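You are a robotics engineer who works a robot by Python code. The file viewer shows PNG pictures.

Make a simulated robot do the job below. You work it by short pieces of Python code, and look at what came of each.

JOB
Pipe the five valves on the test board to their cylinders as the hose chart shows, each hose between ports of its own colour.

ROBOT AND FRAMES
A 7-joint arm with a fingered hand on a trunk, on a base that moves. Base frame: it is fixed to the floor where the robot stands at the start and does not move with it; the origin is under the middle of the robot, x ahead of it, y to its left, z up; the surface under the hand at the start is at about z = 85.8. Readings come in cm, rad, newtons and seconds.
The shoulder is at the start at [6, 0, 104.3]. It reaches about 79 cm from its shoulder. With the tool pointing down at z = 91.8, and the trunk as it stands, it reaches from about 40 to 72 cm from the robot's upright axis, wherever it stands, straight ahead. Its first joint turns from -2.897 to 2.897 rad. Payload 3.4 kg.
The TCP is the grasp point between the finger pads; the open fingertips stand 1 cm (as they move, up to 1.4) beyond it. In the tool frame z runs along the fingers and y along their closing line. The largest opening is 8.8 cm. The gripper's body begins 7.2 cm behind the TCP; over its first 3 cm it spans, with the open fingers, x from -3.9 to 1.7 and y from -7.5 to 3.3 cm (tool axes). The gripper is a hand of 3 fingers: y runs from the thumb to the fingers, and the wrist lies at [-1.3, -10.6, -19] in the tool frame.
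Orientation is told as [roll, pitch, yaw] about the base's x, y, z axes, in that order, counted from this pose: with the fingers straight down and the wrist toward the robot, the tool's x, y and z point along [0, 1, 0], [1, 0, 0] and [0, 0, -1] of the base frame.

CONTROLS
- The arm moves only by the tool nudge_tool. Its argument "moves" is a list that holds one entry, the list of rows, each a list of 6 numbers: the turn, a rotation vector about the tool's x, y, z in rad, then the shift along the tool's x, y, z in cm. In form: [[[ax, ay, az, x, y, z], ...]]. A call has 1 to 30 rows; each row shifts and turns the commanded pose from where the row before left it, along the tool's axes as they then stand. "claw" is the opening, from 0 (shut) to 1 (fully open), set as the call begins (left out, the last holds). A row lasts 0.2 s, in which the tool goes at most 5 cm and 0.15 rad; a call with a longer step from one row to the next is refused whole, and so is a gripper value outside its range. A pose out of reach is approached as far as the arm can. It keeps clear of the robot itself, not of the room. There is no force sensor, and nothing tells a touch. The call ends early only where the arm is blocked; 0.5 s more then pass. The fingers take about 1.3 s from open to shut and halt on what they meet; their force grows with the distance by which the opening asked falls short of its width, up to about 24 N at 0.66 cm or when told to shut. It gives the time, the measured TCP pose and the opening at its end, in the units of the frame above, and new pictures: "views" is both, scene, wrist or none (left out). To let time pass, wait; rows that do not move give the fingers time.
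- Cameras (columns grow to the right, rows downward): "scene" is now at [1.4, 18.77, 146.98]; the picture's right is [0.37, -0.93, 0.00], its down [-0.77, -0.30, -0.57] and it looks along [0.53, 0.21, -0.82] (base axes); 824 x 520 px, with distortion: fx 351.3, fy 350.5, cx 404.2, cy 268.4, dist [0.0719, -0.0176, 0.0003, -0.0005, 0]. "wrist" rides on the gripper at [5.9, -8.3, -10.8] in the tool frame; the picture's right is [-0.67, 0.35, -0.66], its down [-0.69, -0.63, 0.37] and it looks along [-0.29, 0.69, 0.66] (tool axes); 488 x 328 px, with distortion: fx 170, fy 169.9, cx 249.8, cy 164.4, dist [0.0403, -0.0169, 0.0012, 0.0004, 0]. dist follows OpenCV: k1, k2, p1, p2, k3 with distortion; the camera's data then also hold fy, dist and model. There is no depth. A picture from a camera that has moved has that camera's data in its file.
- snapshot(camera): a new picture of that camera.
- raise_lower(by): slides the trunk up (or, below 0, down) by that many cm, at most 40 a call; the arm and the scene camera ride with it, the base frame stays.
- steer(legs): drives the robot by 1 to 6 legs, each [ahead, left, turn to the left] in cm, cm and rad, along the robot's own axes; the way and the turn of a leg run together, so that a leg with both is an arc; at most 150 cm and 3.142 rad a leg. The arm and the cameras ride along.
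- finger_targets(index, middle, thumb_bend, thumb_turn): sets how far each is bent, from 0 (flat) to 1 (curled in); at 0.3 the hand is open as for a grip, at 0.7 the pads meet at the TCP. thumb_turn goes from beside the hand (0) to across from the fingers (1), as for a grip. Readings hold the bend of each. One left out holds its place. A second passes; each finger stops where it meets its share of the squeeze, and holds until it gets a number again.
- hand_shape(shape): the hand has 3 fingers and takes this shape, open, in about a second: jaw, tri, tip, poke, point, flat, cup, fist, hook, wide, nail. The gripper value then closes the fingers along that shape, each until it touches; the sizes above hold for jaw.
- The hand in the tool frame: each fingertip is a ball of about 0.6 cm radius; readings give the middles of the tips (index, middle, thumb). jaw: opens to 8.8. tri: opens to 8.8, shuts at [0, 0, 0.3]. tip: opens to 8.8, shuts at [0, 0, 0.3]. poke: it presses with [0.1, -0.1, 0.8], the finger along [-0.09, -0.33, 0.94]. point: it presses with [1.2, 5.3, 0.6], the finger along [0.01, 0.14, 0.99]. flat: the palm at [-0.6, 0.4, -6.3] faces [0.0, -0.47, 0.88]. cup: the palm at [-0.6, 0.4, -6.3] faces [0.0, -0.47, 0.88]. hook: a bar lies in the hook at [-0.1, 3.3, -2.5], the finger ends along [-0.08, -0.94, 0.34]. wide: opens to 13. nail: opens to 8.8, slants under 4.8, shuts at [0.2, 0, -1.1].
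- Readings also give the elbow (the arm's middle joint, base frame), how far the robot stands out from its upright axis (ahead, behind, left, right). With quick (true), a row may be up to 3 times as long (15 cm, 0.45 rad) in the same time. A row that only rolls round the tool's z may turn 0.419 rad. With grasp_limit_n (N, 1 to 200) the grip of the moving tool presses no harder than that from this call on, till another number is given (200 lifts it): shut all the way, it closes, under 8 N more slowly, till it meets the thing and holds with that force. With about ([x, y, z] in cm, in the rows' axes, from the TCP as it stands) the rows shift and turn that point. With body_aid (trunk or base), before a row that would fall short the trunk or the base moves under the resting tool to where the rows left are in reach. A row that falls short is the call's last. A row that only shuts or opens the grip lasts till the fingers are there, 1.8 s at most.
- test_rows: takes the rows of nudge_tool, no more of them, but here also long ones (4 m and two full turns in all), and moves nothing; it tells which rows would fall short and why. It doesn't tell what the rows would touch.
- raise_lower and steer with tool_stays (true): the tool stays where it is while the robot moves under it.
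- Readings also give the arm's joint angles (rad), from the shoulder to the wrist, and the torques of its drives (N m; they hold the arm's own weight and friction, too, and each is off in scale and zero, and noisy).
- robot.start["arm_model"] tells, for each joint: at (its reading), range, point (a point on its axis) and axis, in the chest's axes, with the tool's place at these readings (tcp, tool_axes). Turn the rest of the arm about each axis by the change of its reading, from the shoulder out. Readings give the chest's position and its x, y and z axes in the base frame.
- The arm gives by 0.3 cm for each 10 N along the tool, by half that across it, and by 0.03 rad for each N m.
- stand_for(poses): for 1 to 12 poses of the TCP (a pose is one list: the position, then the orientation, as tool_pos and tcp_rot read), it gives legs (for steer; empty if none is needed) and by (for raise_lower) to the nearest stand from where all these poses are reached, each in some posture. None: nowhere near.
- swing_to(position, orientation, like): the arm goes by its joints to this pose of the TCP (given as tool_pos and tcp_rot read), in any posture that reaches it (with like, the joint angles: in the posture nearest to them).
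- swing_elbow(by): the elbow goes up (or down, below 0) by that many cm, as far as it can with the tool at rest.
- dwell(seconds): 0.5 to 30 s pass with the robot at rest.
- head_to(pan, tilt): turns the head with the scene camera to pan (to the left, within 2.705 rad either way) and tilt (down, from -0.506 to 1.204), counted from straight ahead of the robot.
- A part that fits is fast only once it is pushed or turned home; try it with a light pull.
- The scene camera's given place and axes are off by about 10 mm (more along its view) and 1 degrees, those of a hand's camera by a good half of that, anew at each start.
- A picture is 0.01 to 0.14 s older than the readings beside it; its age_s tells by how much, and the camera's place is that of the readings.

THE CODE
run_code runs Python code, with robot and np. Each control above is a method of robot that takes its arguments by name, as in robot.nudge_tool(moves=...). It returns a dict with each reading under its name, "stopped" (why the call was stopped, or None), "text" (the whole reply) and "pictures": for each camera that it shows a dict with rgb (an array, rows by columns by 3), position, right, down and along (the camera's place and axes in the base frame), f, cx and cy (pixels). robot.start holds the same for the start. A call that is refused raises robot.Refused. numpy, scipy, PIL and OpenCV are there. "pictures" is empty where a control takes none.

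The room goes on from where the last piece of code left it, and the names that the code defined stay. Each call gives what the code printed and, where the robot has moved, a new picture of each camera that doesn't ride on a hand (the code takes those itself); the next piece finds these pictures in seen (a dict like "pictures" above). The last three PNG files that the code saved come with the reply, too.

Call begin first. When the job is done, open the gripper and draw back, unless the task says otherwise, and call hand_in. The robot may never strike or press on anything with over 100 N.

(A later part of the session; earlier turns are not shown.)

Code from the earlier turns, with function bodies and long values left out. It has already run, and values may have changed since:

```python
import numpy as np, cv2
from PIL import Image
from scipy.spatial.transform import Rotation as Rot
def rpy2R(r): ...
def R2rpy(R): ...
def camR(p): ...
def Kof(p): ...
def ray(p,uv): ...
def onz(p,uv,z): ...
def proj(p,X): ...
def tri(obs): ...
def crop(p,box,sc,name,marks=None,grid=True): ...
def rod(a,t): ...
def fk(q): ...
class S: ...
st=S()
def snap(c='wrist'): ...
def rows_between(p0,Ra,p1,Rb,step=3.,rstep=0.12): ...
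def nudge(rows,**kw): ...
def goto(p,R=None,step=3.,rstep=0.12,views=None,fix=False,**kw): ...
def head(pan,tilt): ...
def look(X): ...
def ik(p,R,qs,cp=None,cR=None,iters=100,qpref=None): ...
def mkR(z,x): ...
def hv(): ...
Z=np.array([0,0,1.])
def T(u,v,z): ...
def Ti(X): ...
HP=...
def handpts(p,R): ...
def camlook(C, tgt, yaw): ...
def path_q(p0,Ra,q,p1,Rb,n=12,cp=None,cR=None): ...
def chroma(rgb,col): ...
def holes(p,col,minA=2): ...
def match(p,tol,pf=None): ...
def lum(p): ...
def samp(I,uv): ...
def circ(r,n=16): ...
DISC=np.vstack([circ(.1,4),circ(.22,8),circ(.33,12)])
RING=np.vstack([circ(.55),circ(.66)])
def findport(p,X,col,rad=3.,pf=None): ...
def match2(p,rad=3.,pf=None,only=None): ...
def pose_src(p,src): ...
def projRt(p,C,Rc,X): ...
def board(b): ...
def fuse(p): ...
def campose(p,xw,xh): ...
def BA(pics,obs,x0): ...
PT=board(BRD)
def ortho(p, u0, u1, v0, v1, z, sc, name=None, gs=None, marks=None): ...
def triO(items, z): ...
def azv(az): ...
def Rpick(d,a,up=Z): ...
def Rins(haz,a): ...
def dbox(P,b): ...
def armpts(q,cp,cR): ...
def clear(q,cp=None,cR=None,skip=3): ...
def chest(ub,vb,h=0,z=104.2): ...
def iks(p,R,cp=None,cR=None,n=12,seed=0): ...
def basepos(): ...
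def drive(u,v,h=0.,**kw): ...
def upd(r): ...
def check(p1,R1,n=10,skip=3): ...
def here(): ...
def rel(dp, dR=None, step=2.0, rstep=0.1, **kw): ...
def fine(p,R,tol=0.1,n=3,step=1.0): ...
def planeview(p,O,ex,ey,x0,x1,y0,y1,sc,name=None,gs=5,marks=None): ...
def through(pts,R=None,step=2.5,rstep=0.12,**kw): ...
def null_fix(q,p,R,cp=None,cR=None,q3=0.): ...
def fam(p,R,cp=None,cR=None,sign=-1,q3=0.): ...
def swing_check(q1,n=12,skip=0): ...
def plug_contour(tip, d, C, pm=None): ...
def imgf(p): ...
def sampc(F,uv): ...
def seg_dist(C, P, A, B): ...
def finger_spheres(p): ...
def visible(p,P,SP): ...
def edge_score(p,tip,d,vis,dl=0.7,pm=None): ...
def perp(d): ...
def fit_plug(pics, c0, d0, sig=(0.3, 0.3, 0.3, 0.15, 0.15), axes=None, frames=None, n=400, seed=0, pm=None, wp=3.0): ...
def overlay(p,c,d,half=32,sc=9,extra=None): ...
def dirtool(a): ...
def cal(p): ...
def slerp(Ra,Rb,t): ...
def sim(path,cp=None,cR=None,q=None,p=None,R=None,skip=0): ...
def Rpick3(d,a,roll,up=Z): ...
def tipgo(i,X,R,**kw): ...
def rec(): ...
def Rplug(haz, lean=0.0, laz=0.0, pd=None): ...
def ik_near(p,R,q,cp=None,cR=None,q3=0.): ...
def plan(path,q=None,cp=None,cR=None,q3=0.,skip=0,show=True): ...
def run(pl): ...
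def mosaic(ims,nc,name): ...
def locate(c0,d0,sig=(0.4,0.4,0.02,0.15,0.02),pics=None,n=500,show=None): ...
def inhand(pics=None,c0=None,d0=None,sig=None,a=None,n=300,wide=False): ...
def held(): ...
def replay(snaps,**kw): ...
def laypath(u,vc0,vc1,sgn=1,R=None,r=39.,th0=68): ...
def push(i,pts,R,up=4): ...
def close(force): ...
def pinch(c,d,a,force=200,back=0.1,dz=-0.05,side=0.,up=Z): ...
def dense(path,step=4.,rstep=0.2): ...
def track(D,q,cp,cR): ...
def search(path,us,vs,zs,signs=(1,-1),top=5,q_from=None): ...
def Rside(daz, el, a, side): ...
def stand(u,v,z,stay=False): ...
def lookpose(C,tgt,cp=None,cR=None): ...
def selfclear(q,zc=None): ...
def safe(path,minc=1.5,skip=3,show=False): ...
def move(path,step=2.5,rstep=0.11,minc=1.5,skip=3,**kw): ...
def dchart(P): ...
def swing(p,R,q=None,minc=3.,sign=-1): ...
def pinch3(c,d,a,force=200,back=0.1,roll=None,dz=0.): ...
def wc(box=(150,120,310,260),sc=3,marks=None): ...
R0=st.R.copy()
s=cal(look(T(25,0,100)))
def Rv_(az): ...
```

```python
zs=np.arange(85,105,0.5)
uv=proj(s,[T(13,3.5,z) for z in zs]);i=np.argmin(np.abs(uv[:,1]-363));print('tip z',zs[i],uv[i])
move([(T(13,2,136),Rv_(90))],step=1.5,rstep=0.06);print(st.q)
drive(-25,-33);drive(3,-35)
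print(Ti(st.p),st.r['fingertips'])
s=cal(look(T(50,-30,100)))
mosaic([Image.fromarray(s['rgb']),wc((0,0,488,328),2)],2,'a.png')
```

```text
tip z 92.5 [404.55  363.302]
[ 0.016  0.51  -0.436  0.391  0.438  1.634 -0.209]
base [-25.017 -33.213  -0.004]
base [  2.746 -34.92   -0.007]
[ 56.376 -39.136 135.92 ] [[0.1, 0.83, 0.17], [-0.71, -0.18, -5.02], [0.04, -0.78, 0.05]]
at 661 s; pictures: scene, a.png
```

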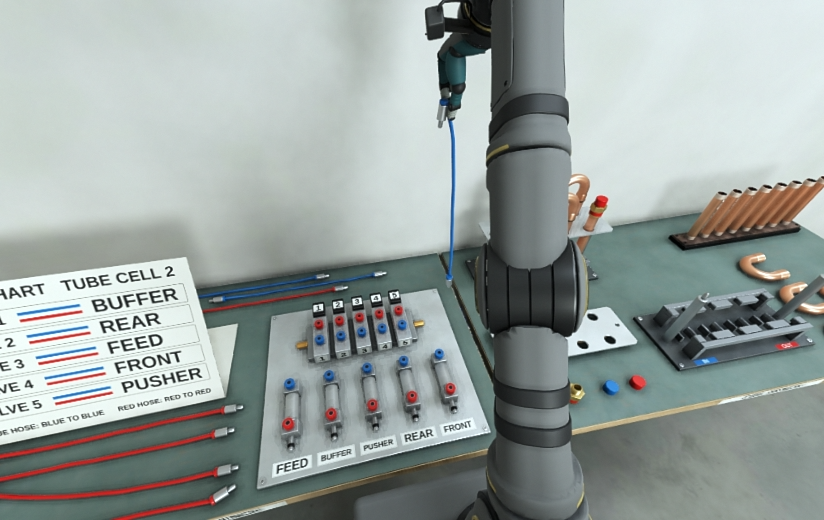

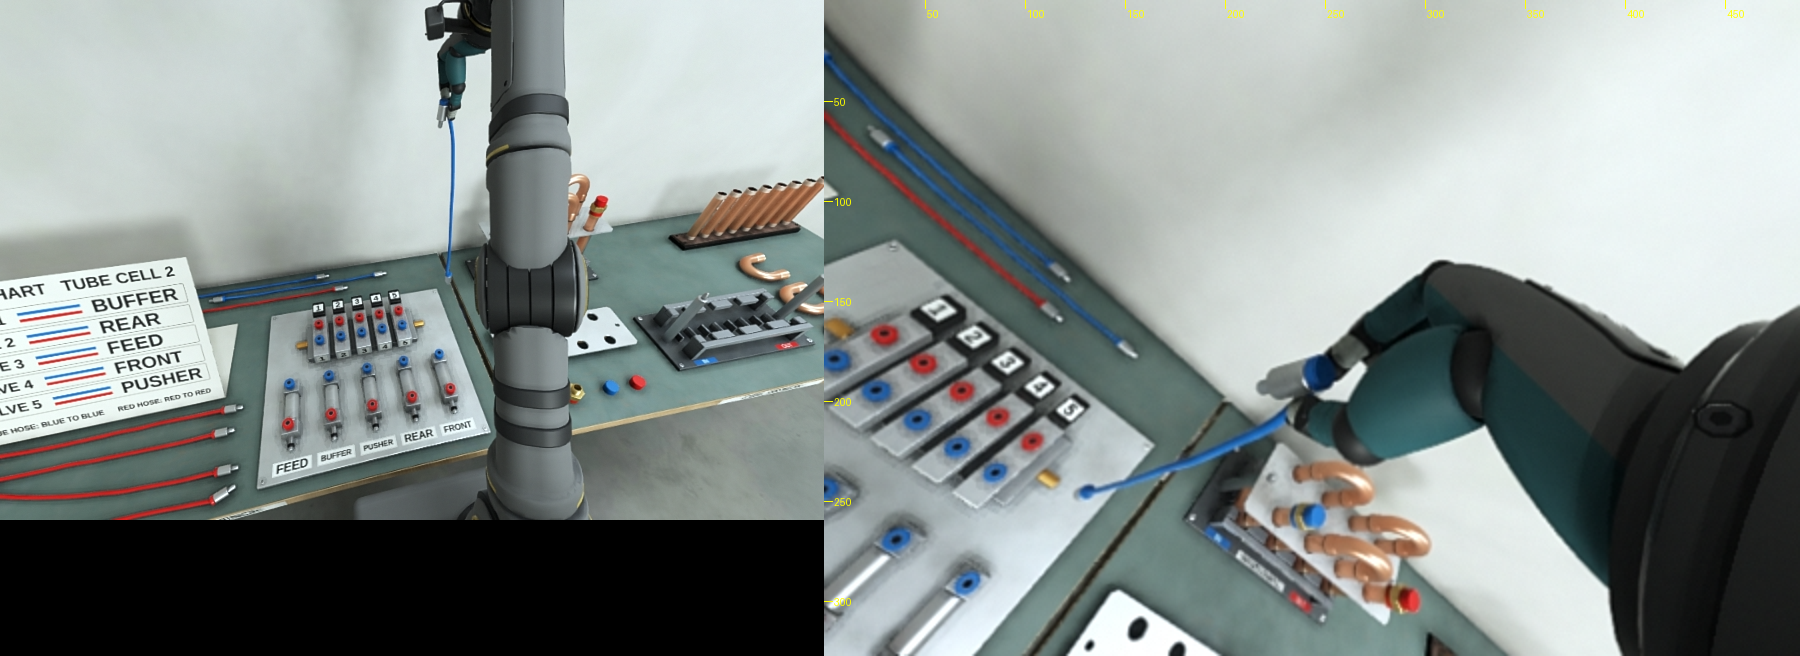

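```python
drive(6,-35)
def sc_(box=(250,60,650,460),sc=1.5):
    s=cal(snap('scene'));st.sp=s;return crop(s,box,sc,None)
path=[(T(60,-38,131),Rv_(100)),(T(61,-38,126),Rv_(110)),(T(53,-38,124),Rv_(135)),(T(46,-38,120),Rv_(160))]
sim(path)
ims=[]
for w in path:
    move([w],step=1.2,rstep=0.07);ims.append(sc_())
print(st.q,st.r['fingertips'])
ims.append(wc((0,0,488,328),1.8))
mosaic(ims,3,'a.png')
```

```text
base [  6.321 -35.145  -0.008]
[ 60. -38. 131.] [-0.15  0.28 -0.43  0.94  0.37  1.35 -0.39] 0.01 (15.9, 'wall', 3)
[ 61. -38. 126.] [-0.1   0.27 -0.39  1.12  0.48  1.24 -0.63] 0.0 (14.8, 'wall', 3)
[ 53. -38. 124.] [-0.02  0.07 -0.36  1.43  0.61  1.37 -1.16] 0.0 (14.7, 'rack', 0)
[ 46. -38. 120.] [ 0.01 -0.03 -0.38  1.66  0.63  1.55 -1.64] 0.0 (15.6, 'rack', 0)
through err [ 0.102 -0.492 -0.03 ]
[ 0.073 -0.009 -0.321  1.634  0.641  1.58  -1.684] [[0.07, 0.88, 0.32], [-0.73, -0.08, -4.85], [-0.03, -0.6, 0.06]]
at 677 s; pictures: scene, a.png
```

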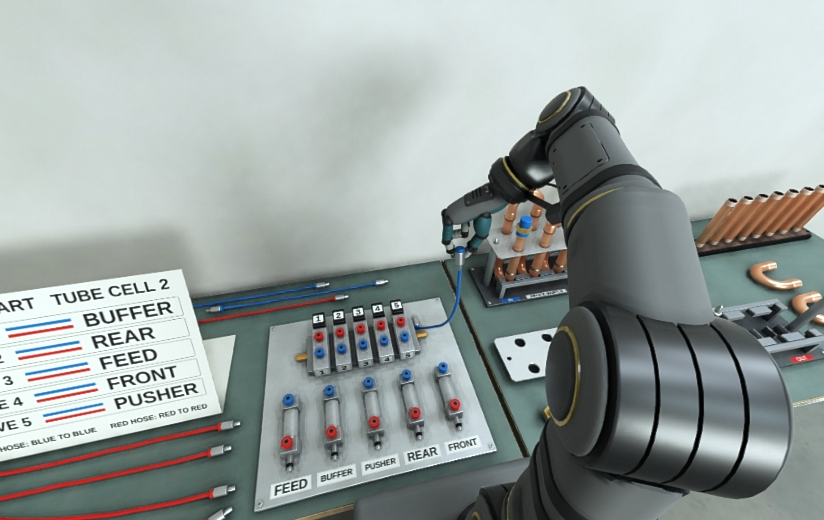

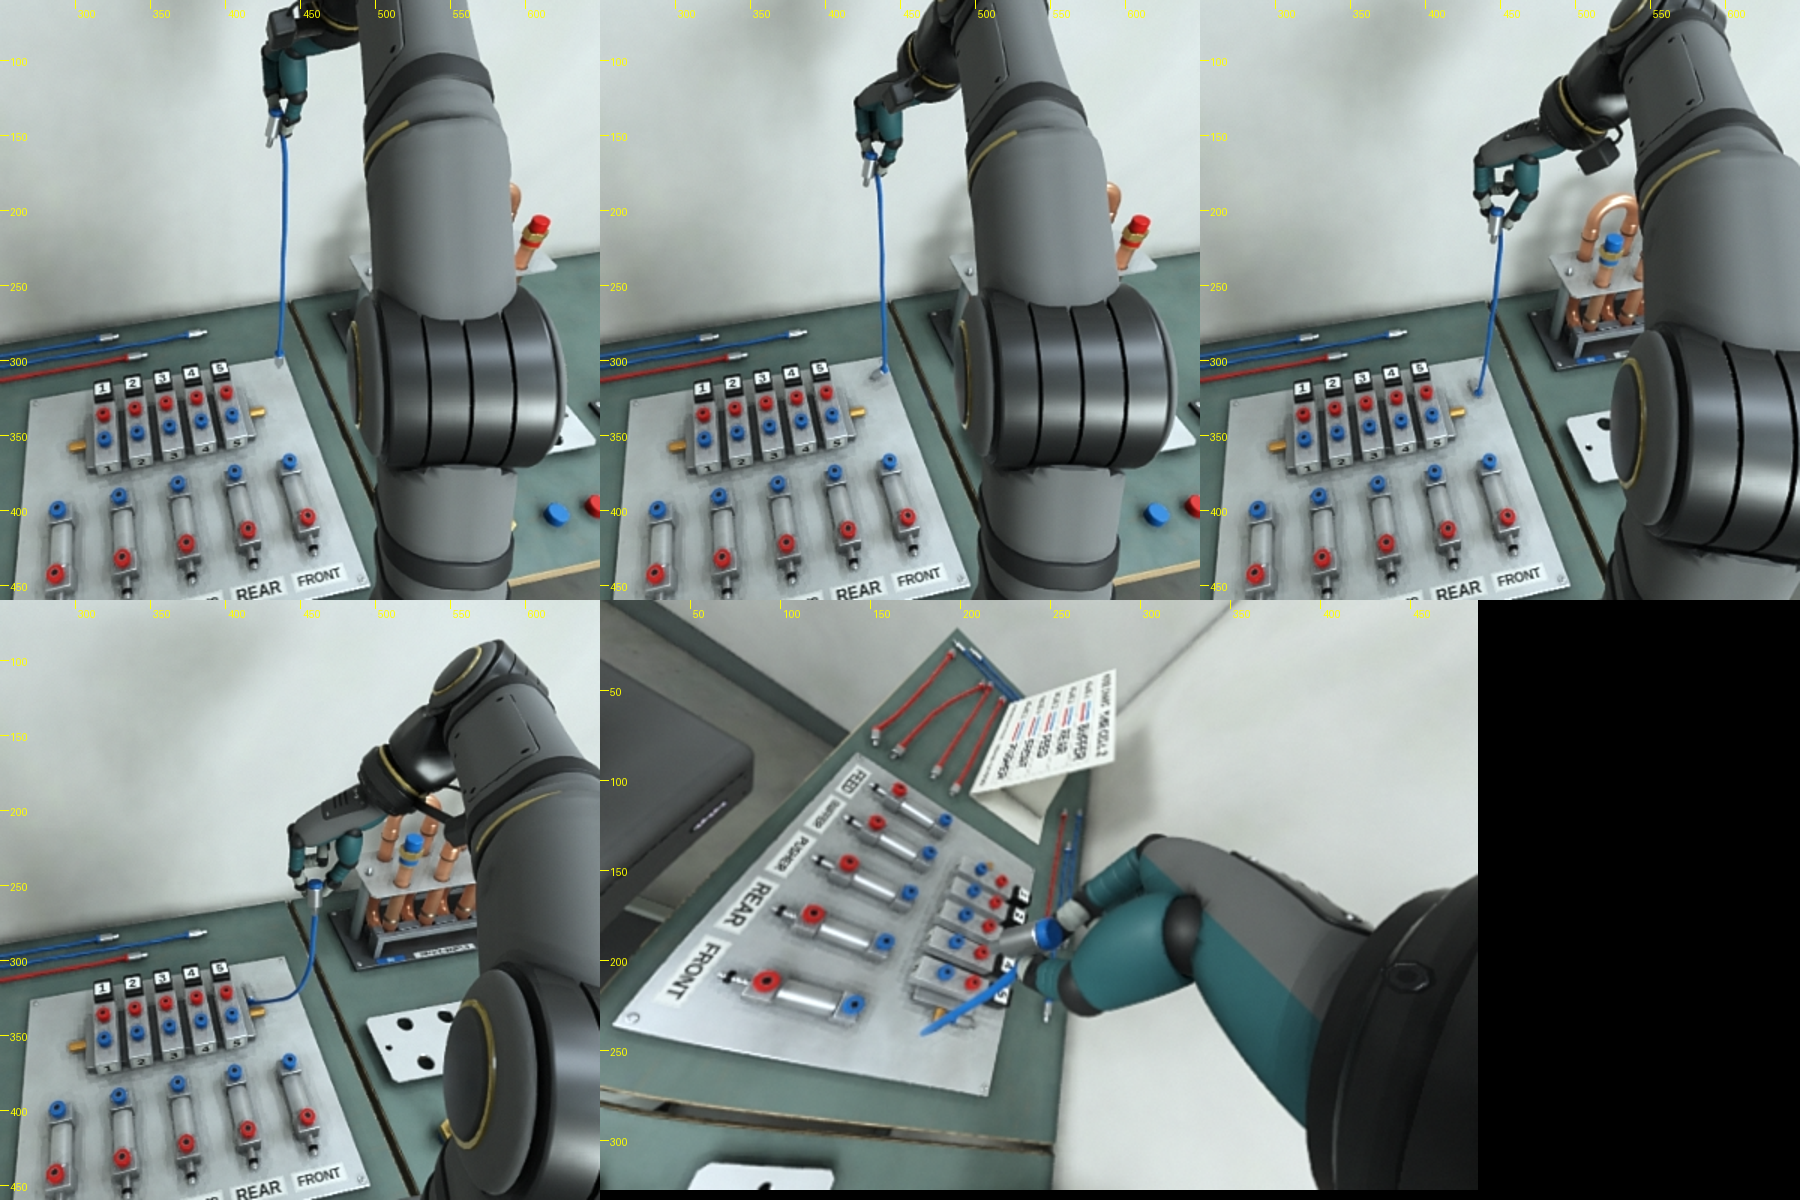

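```python
path=[(T(49,-39,127),Rv_(165)),(T(49,-39,129),Rv_(170)),(T(49,-39,125),Rv_(175)),(T(40,-39,123),Rv_(175)),(T(34,-39,117),Rv_(175)),(T(34,-39,109),Rv_(175))]
sim(path)
ims=[]
for w in path:
    move([w],step=1.2,rstep=0.07);ims.append(sc_((250,120,650,520)))
print(st.q,st.r['fingertips'])
mosaic(ims,3,'a.png');wc((0,0,488,328),2).save('b.png')
```

```text
[ 49. -39. 127.] [ 0.11  0.19 -0.33  1.18  0.73  1.84 -1.58] 0.0 (17.8, 'rack', 0)
[ 49. -39. 129.] [ 0.14  0.27 -0.33  1.01  0.77  1.96 -1.59] 0.01 (18.7, 'rack', 0)
[ 49. -39. 125.] [ 0.12  0.25 -0.32  1.18  0.72  1.9  -1.75] 0.01 (17.3, 'rack', 0)
[ 40. -39. 123.] [ 0.11 -0.12 -0.33  1.65  0.58  1.8  -1.84] 0.0 (18.1, 'rack', 2)
[ 34. -39. 117.] [ 0.14 -0.35 -0.34  2.04  0.48  1.67 -1.95] 0.0 (22.6, 'cyl', 22)
[ 34. -39. 109.] [ 0.15 -0.29 -0.37  2.25  0.48  1.46 -2.11] 0.0 (17.3, 'cyl', 0)
through err [ 0.081 -0.417  0.   ]
[ 0.112 -0.265 -0.403  2.234  0.476  1.473 -2.149] [[0.07, 0.88, 0.32], [-0.73, -0.08, -4.85], [-0.03, -0.6, 0.06]]
at 692 s; pictures: scene, a.png, b.png
```

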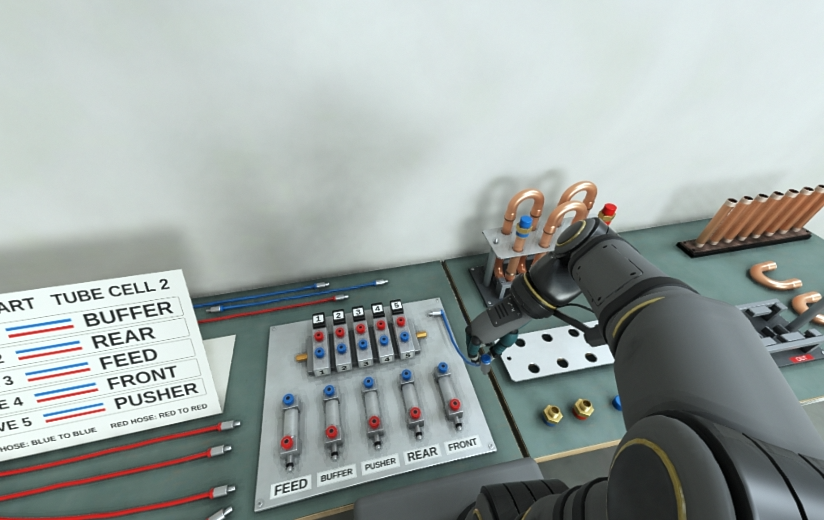

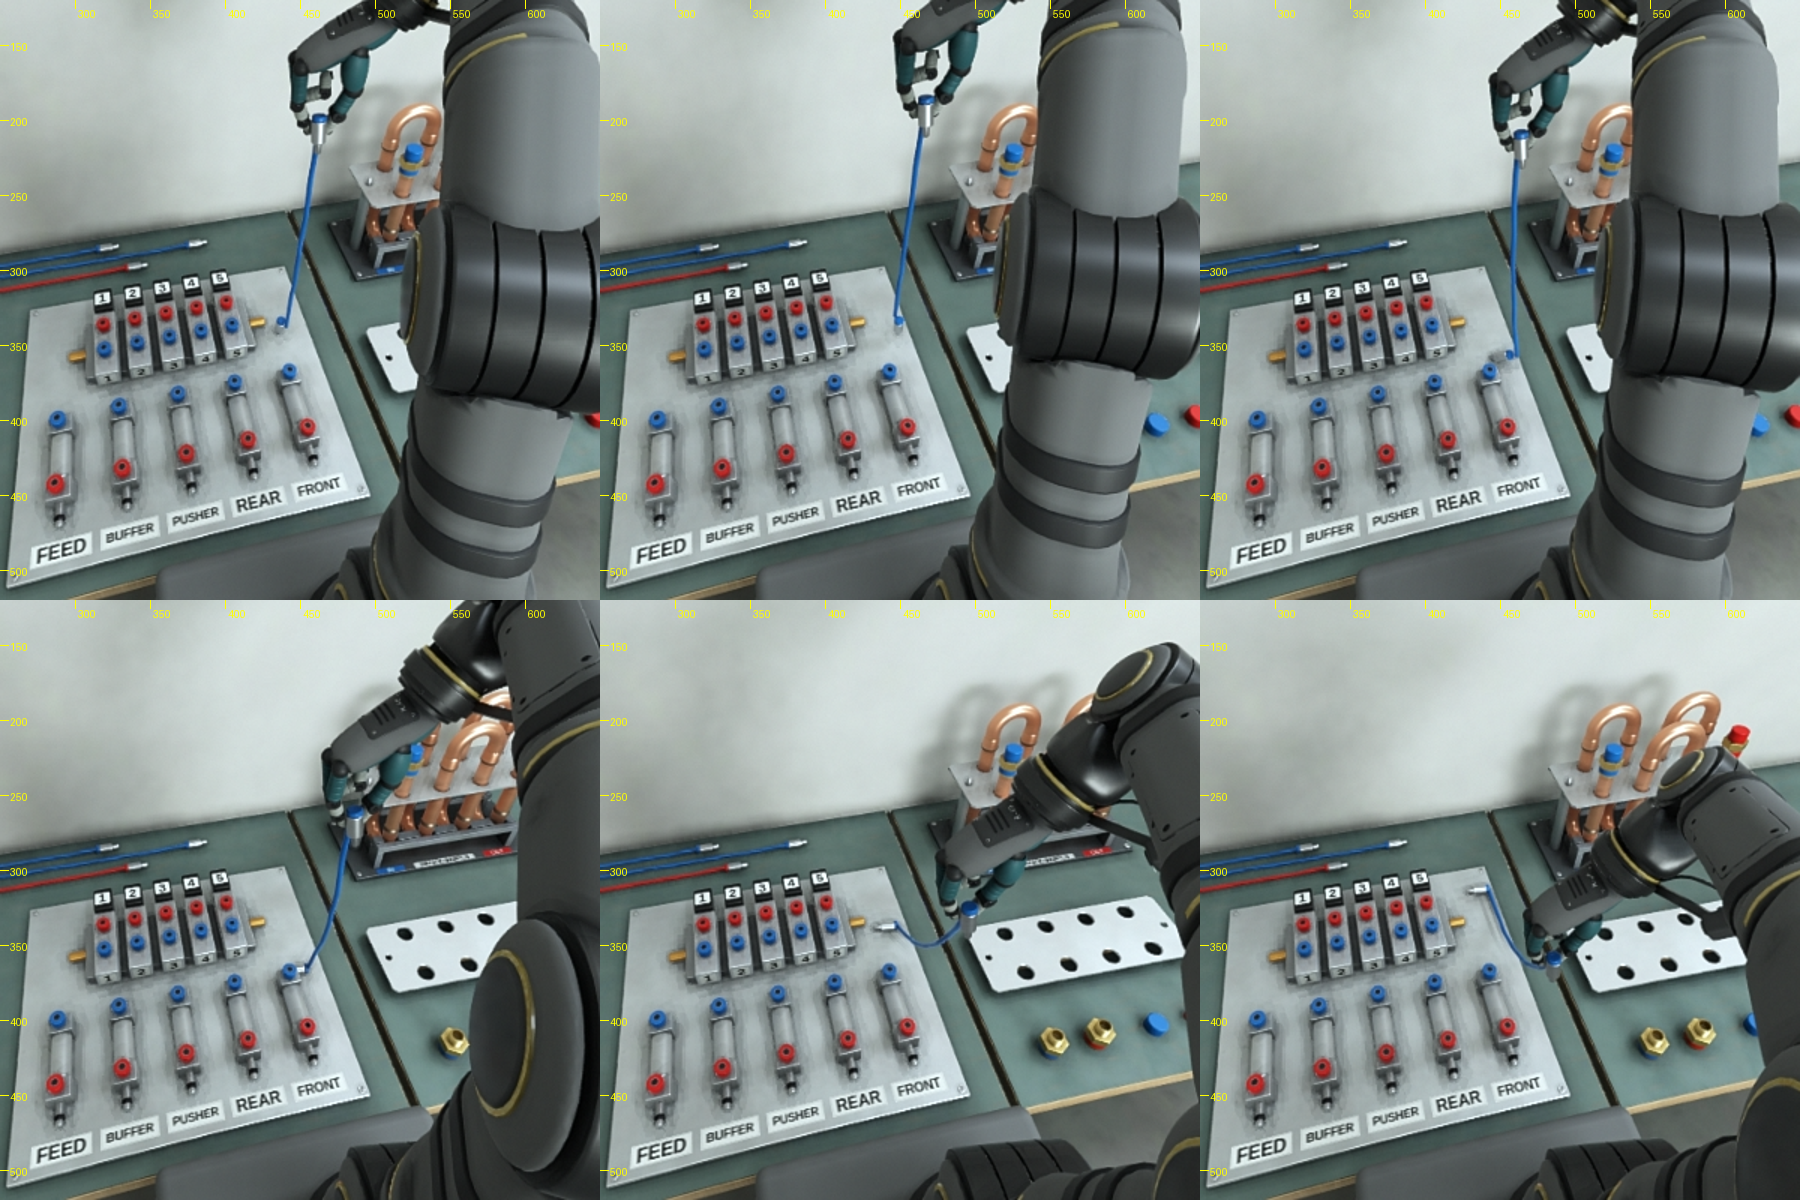

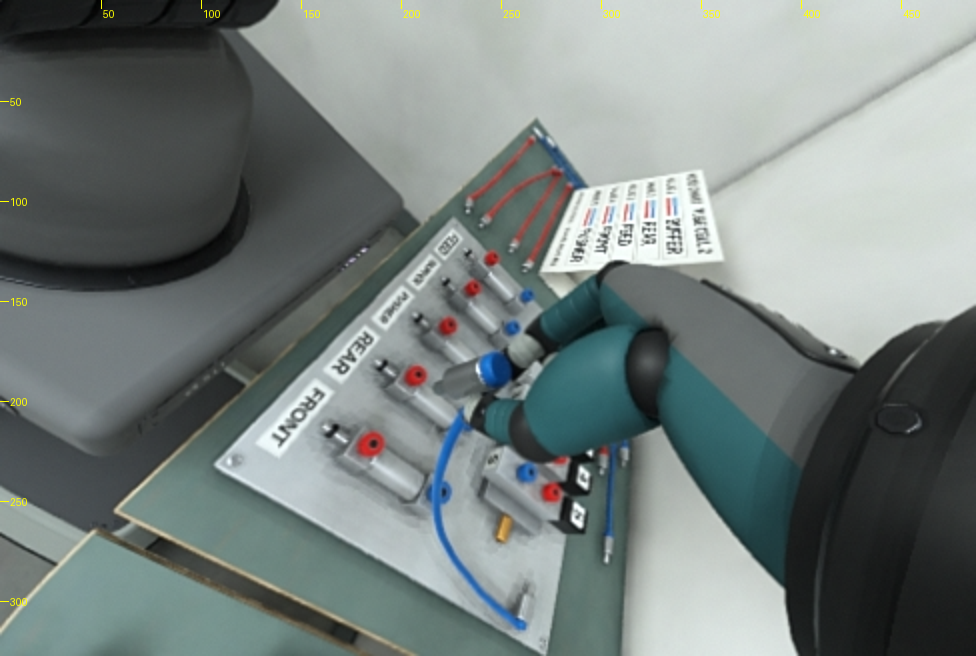

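```python
path=[(T(36,-39,103),Rv_(175)),(T(39,-38.5,99),Rv_(175)),(T(42,-38,97),Rv_(175))]
ims=[];ims2=[]
for w in path:
    move([w],step=1.0,rstep=0.07);ims.append(sc_((350,240,550,440),3));ims2.append(wc((150,130,330,310),3.3))
print(st.q,st.r['fingertips'])
mosaic(ims+ims2,3,'a.png')
```

```text
[ 0.065  0.237 -0.363  2.152  0.742  1.18  -2.405] [[0.07, 0.88, 0.32], [-0.73, -0.08, -4.85], [-0.03, -0.6, 0.06]]
at 698 s; pictures: scene, a.png
```

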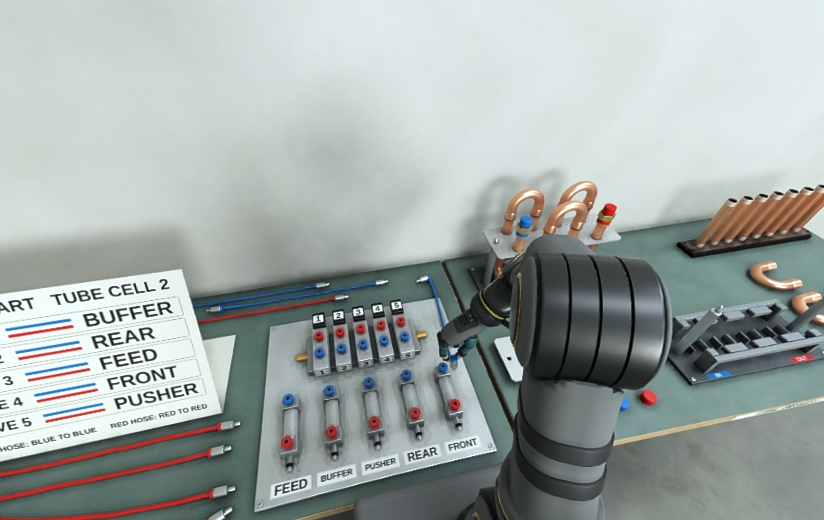

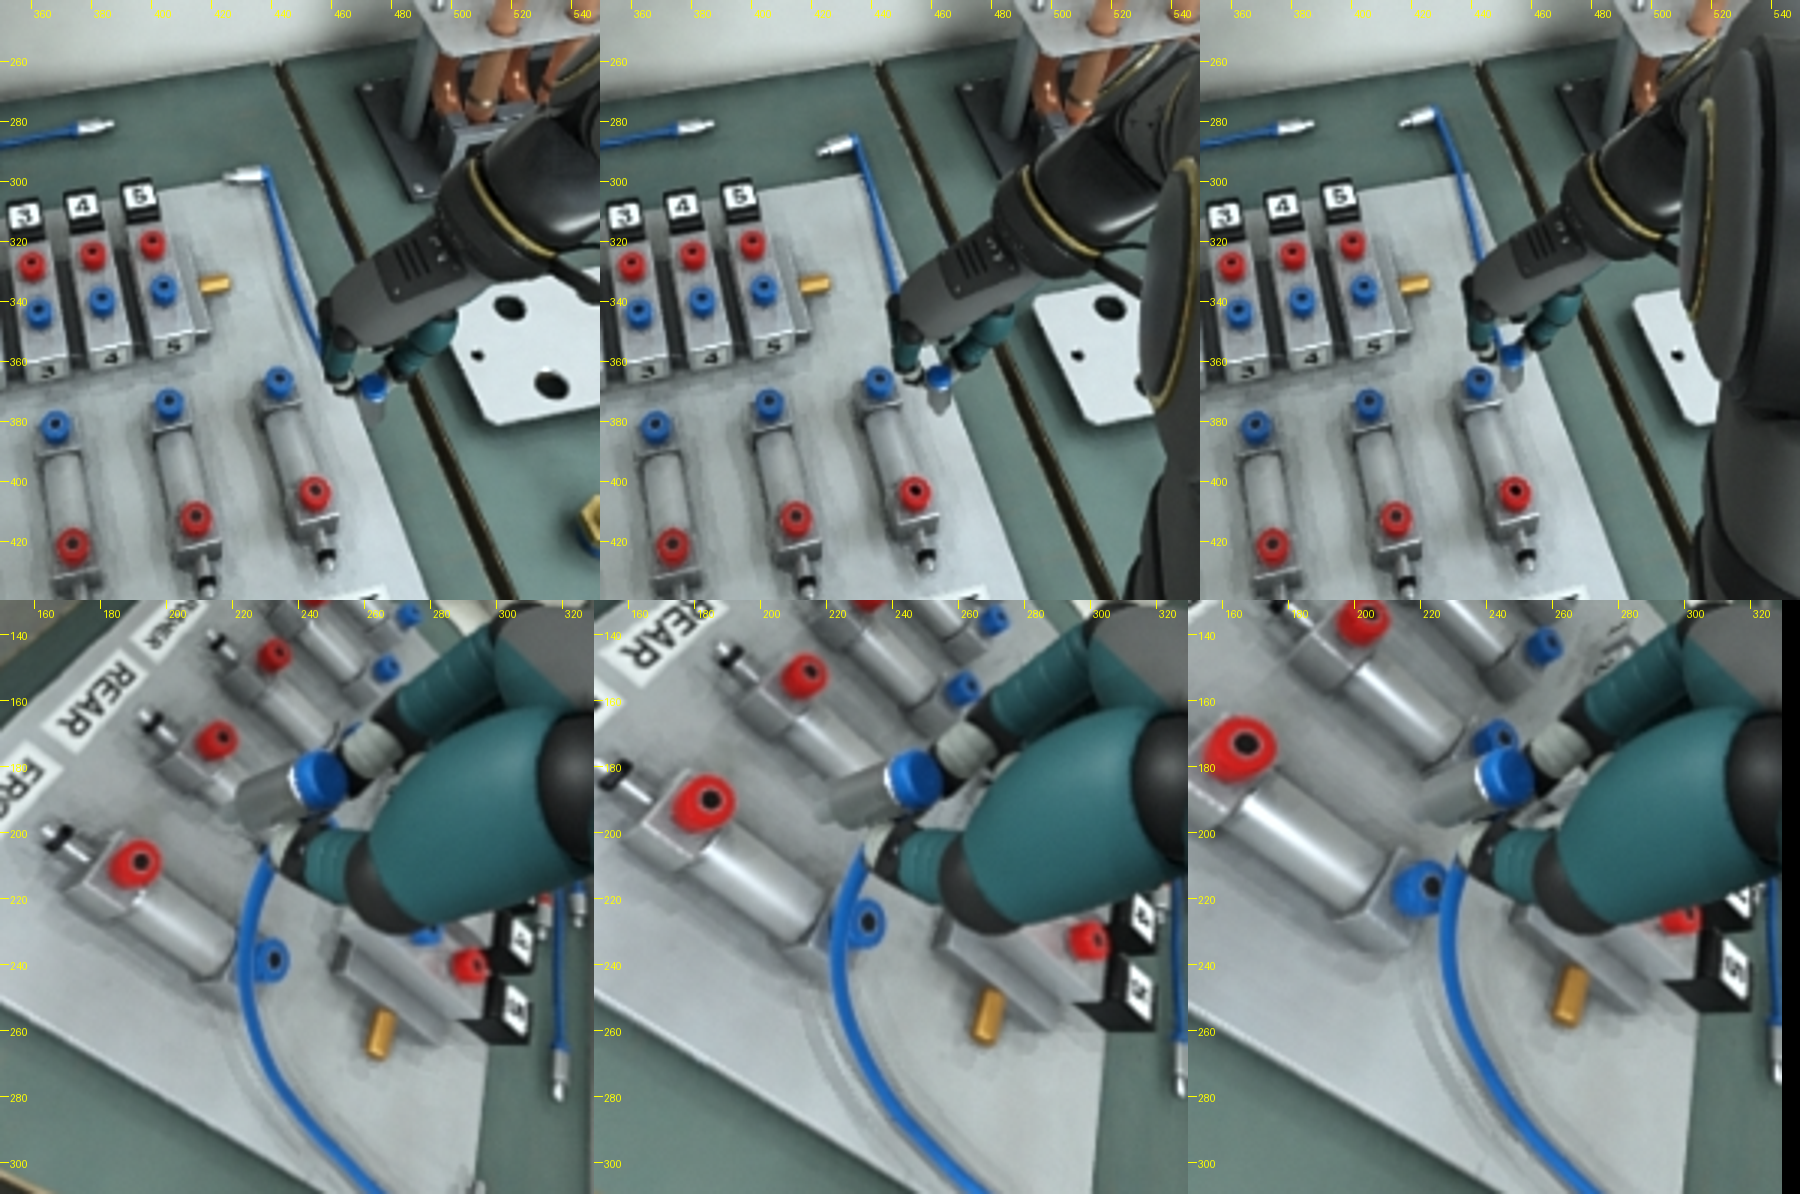

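```python
def Rh(az,pitch): return Rpick(azv(az),90+pitch)   # pitch>0: x rises, fingers lean toward -x
R=Rh(175,35);print(Ti(R[:,0]),Ti(R[:,2]))
path=[(st.p,st.R),(T(44,-37.5,98),Rh(175,35)),(T(45.5,-37,92),Rh(175,35))]
o=search(path,[-14,-9,-4,1,6],[-35,-28],[111,104],signs=(1,))
```

```text
[-0.816  0.071 -0.574] [ 0.571 -0.05  -0.819]
3.85 (-14, -35, 104, 1) 0.33 0.79 7.7 0.09 [ 0.26  0.79 -0.01  1.02  0.64  1.49 -1.85] [ 0.39  0.59  0.16  1.62  1.03  0.79 -2.67]
3.81 (-14, -28, 104, 1) 0.32 0.93 7.7 0.1 [ 0.39  0.93 -0.01  0.78  0.62  1.64 -1.9 ] [ 0.53  0.67  0.15  1.49  0.95  0.93 -2.68]
3.47 (-9, -35, 104, 1) 0.18 0.8 7.7 0.05 [ 0.29  0.57 -0.01  1.38  0.64  1.39 -1.96] [ 0.41  0.43  0.13  1.87  1.13  0.8  -2.82]
3.45 (-9, -28, 104, 1) 0.18 0.92 7.7 0.07 [ 0.42  0.67 -0.01  1.21  0.61  1.52 -2.02] [ 0.57  0.51  0.13  1.74  1.03  0.92 -2.82]
3.33 (-14, -28, 111, 1) 0.17 0.82 7.7 0.15 [ 0.38  0.98 -0.01  0.91  0.62  1.49 -2.  ] [ 0.56  0.82  0.21  1.49  0.99  0.82 -2.83]
at 698 s; pictures: none, as the robot has not moved
```

```python
move([(T(41,-38.3,99),Rv_(165))],step=1.0,rstep=0.07)
stand(-9,-35,104,stay=True);print(st.q,Ti(st.p))
s=look(T(44,-37,92))
ims=[];ims2=[]
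for w in [(T(42,-38,98),Rh(165,18)),(T(43,-37.8,97),Rh(165,35))]:
    move([w],step=1.0,rstep=0.06);ims.append(sc_((330,180,490,340),4));ims2.append(wc((150,130,330,310),3.5))
print(st.q,st.r['fingertips'])
mosaic(ims+ims2,2,'a.png')
```

```text
base [ -8.65  -35.009  -0.016]
[ 0.065  0.485 -0.319  1.466  0.801  1.398 -1.939] [ 41.257 -38.321  98.96 ]
[ 0.08   0.208 -0.225  1.997  1.173  0.803 -2.677] [[0.07, 0.88, 0.32], [-0.73, -0.08, -4.85], [-0.03, -0.6, 0.06]]
at 711 s; pictures: scene, a.png
```

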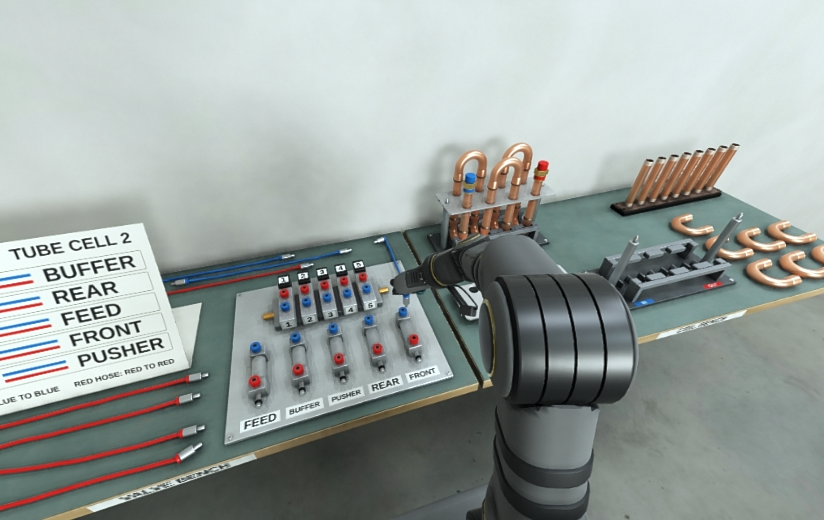

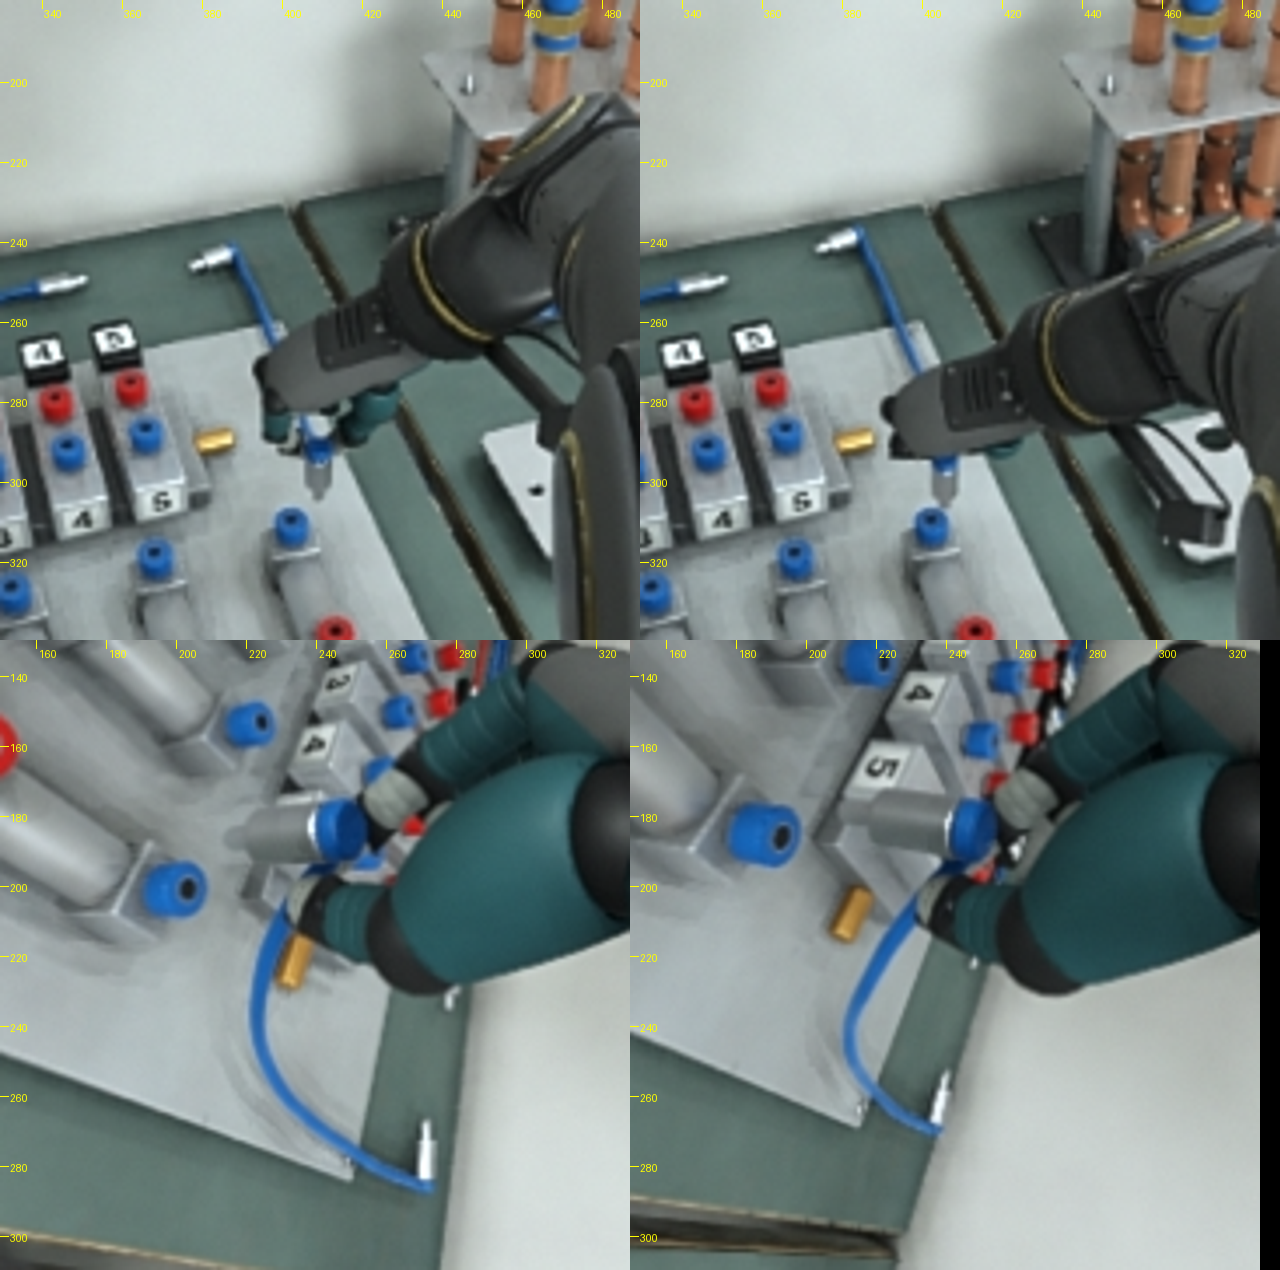

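```python
W,S=st.wp,st.sp
top,_=tri([(W,(248,184)),(S,(405.5,294.5))]);print(Ti(top),_, 'tool',st.fR.T@(top-st.fp))
c,d,sc=fit_plug([W,S],top-Z*1.35,-Z,(0.3,0.3,0.3,0.06,0.06));print(Ti(c),Ti(d),sc,'tool top',st.fR.T@(c-d*1.55-st.fp))
for p in (W,S):
    m=match2(p);print({k:(v-proj(p,PT[k])).round(1).tolist() for k,v in m.items()})
mosaic([overlay(W,c,d,40,10),overlay(S,c,d,20,20),crop(W,(170,165,210,205),16,None,[proj(W,PT['c5b'])])],2,'a.png')
```

```text
[ 41.59  -36.991  97.632] [array([-1. , -1.2]), array([ 0.2, -0.6])] tool [ 0.959  0.284 -1.453]
[ 41.679 -37.017  96.336] [-0.005  0.015 -1.   ] 6.191318165666985 tool top [ 0.727  0.257 -1.601]
{'c3b': [2.9, 1.2], 'c4b': [2.8, 0.3], 'c5b': [2.6, -0.4], 'c3r': [3.6, 0.8], 'c4r': [3.6, -0.1], 'c5r': [3.6, -1.9]}
{'c1b': [-0.2, -0.1], 'c2b': [-0.2, -0.1], 'c3b': [-0.3, 0.0], 'c4b': [-0.3, 0.1], 'c1r': [-0.2, -0.1], 'c2r': [-0.3, 0.0], 'c3r': [-0.4, 0.2], 'c4r': [-0.3, -0.4], 'c5r': [-0.4, 0.0], 'v1b': [-0.2, 0.0], 'v2b': [-0.2, -0.1], 'v3b': [-0.3, -0.1], 'v4b': [-0.2, -0.1], 'v5b': [-0.2, -0.1], 'v1r': [-0.2, 0.0], 'v2r': [-0.1, 0.0], 'v3r': [0.0, -0.2], 'v4r': [-0.1, -0.1], 'v5r': [-0.4, -0.1]}
at 711 s; pictures: a.png
```

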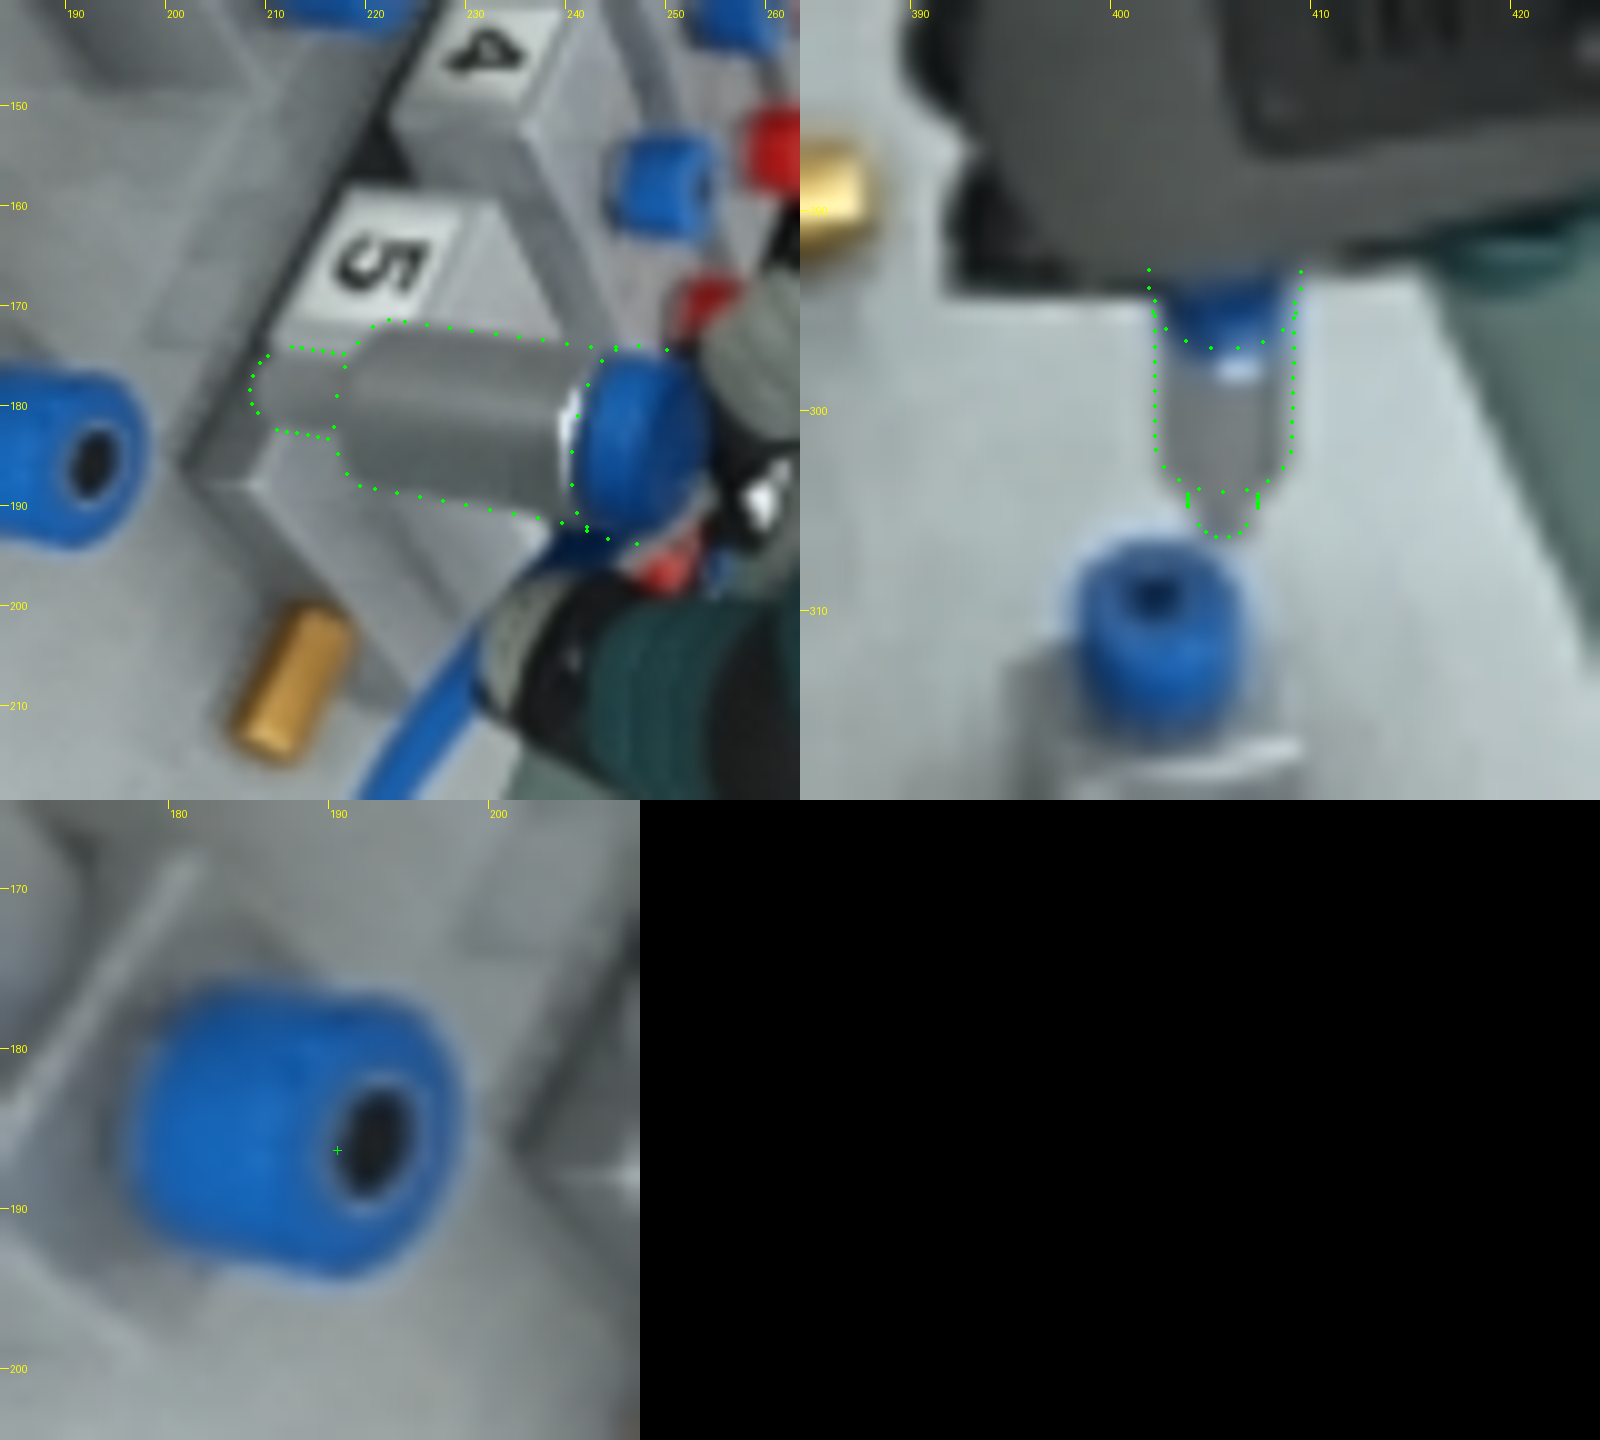

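```python
from scipy.optimize import least_squares
def setcam(p,C,Rc):
    q=dict(p);q['position']=np.array(C);q['right'],q['down'],q['along']=Rc.T;return q
def reloc(p,rad=5.,st_=0.15,sr=0.01,show=False,skip=()):
    q=p
    for it,rd in enumerate((rad,1.5)):
        m={k:v for k,v in match2(q,rd).items() if k not in skip}
        if not m: 
            if show: print('no ports')
            return q
        X=np.array([PT[k] for k in m]);uv=np.array(list(m.values()));C0=np.array(p['position']);R0=camR(p)
        def f(x):
            return np.r_[((projRt(p,C0+x[:3],Rot.from_rotvec(x[3:]).as_matrix()@R0,X)-uv)/0.3).ravel(),x[:3]/st_,x[3:]/sr]
        r=least_squares(f,np.zeros(6),loss='soft_l1');x=r.x
        q=setcam(p,C0+x[:3],Rot.from_rotvec(x[3:]).as_matrix()@R0)
    q['m']=m;q['dx']=x
    if show: print('reloc',list(m),'dt',x[:3].round(2),'dr',x[3:].round(3),'res',np.abs(r.fun[:-6]*0.3).max().round(2))
    return q
def both(show=False,skip=()):
    here();st.W=reloc(st.wp,show=show,skip=skip);st.sp=cal(snap('scene'));st.S=reloc(st.sp,2.,0.1,0.003,show=show,skip=skip);return st.W,st.S
def see(port,sig=(0.15,0.15,0.15,0.06,0.06),d0=-Z,use=(0,1),show=False,top=None,n=200):
    W,S=both(show);top=st.fp+st.fR@st.top if top is None else top
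    c,d,sc=fit_plug([[W,S][i] for i in use],top+d0*1.55,d0,sig,n=n);tip=c+2.3*d
    st.c,st.d=c,d;st.top=st.fR.T@(c-1.55*d-st.fp)
    print('tip-port',Ti(tip-PT[port]).round(2),'top-port',Ti(c-1.55*d-PT[port]).round(2),'d',Ti(d).round(2),'sc %.1f'%sc,'tool top',st.top.round(2))
    st.ims=[overlay(W,c,d,36,8,PT[port]+np.r_[RING,DISC][::2]),overlay(S,c,d,18,16,[PT[port]])];return tip-PT[port]
st.top=np.array([0.73,0.26,-1.6])
e=see('c5b',show=True);ims=list(st.ims)
rel(-e+Z*1.2,step=0.7);upd(robot.dwell(seconds=1.));e=see('c5b',show=True);ims+=st.ims
rel(-e+Z*0.4,step=0.5);upd(robot.dwell(seconds=1.));e=see('c5b',show=True);ims+=st.ims
mosaic(ims,2,'a.png')
```

```text
reloc ['c3b', 'c4b', 'c5b', 'c3r', 'c4r', 'c5r'] dt [ 0.1  -0.2  -0.09] dr [-0.012 -0.001  0.017] res 0.24
reloc ['c1b', 'c2b', 'c3b', 'c4b', 'c1r', 'c2r', 'c3r', 'c5r', 'v1b', 'v2b', 'v3b', 'v4b', 'v5b', 'v1r', 'v2r', 'v3r', 'v4r', 'v5r'] dt [-0.01 -0.03  0.03] dr [-0.  0.  0.] res 0.3
tip-port [-2.37 -0.07  3.5 ] top-port [-2.32 -0.08  7.35] d [-0.01  0.   -1.  ] sc 6.3 tool top [ 0.82  0.2  -1.42]
reloc ['c4b', 'c5b', 'c4r', 'c5r'] dt [ 0.06 -0.18 -0.05] dr [-0.013 -0.001  0.018] res 0.2
reloc ['c1b', 'c2b', 'c3b', 'c4b', 'c1r', 'c2r', 'c3r', 'c5r', 'v1b', 'v2b', 'v3b', 'v4b', 'v5b', 'v1r', 'v2r', 'v3r', 'v4r', 'v5r'] dt [-0.01 -0.03  0.04] dr [-0.  0.  0.] res 0.37
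tip-port [-0.15 -0.    1.08] top-port [0.03 0.05 4.93] d [-0.05 -0.01 -1.  ] sc 6.0 tool top [ 0.8   0.32 -1.35]
reloc ['c4b', 'c5b', 'c4r', 'c5r'] dt [ 0.04 -0.22 -0.08] dr [-0.012  0.003  0.018] res 0.46
reloc ['c1b', 'c2b', 'c3b', 'c4b', 'c1r', 'c2r', 'c3r', 'c4r', 'c5r', 'v1b', 'v2b', 'v3b', 'v4b', 'v5b', 'v1r', 'v2r', 'v3r', 'v4r', 'v5r'] dt [-0.01 -0.03  0.04] dr [-0.  0.  0.] res 0.3
tip-port [0.08 0.08 0.51] top-port [0.15 0.07 4.36] d [-0.02  0.   -1.  ] sc 6.1 tool top [ 0.83  0.27 -1.41]
at 716 s; pictures: scene, a.png
```

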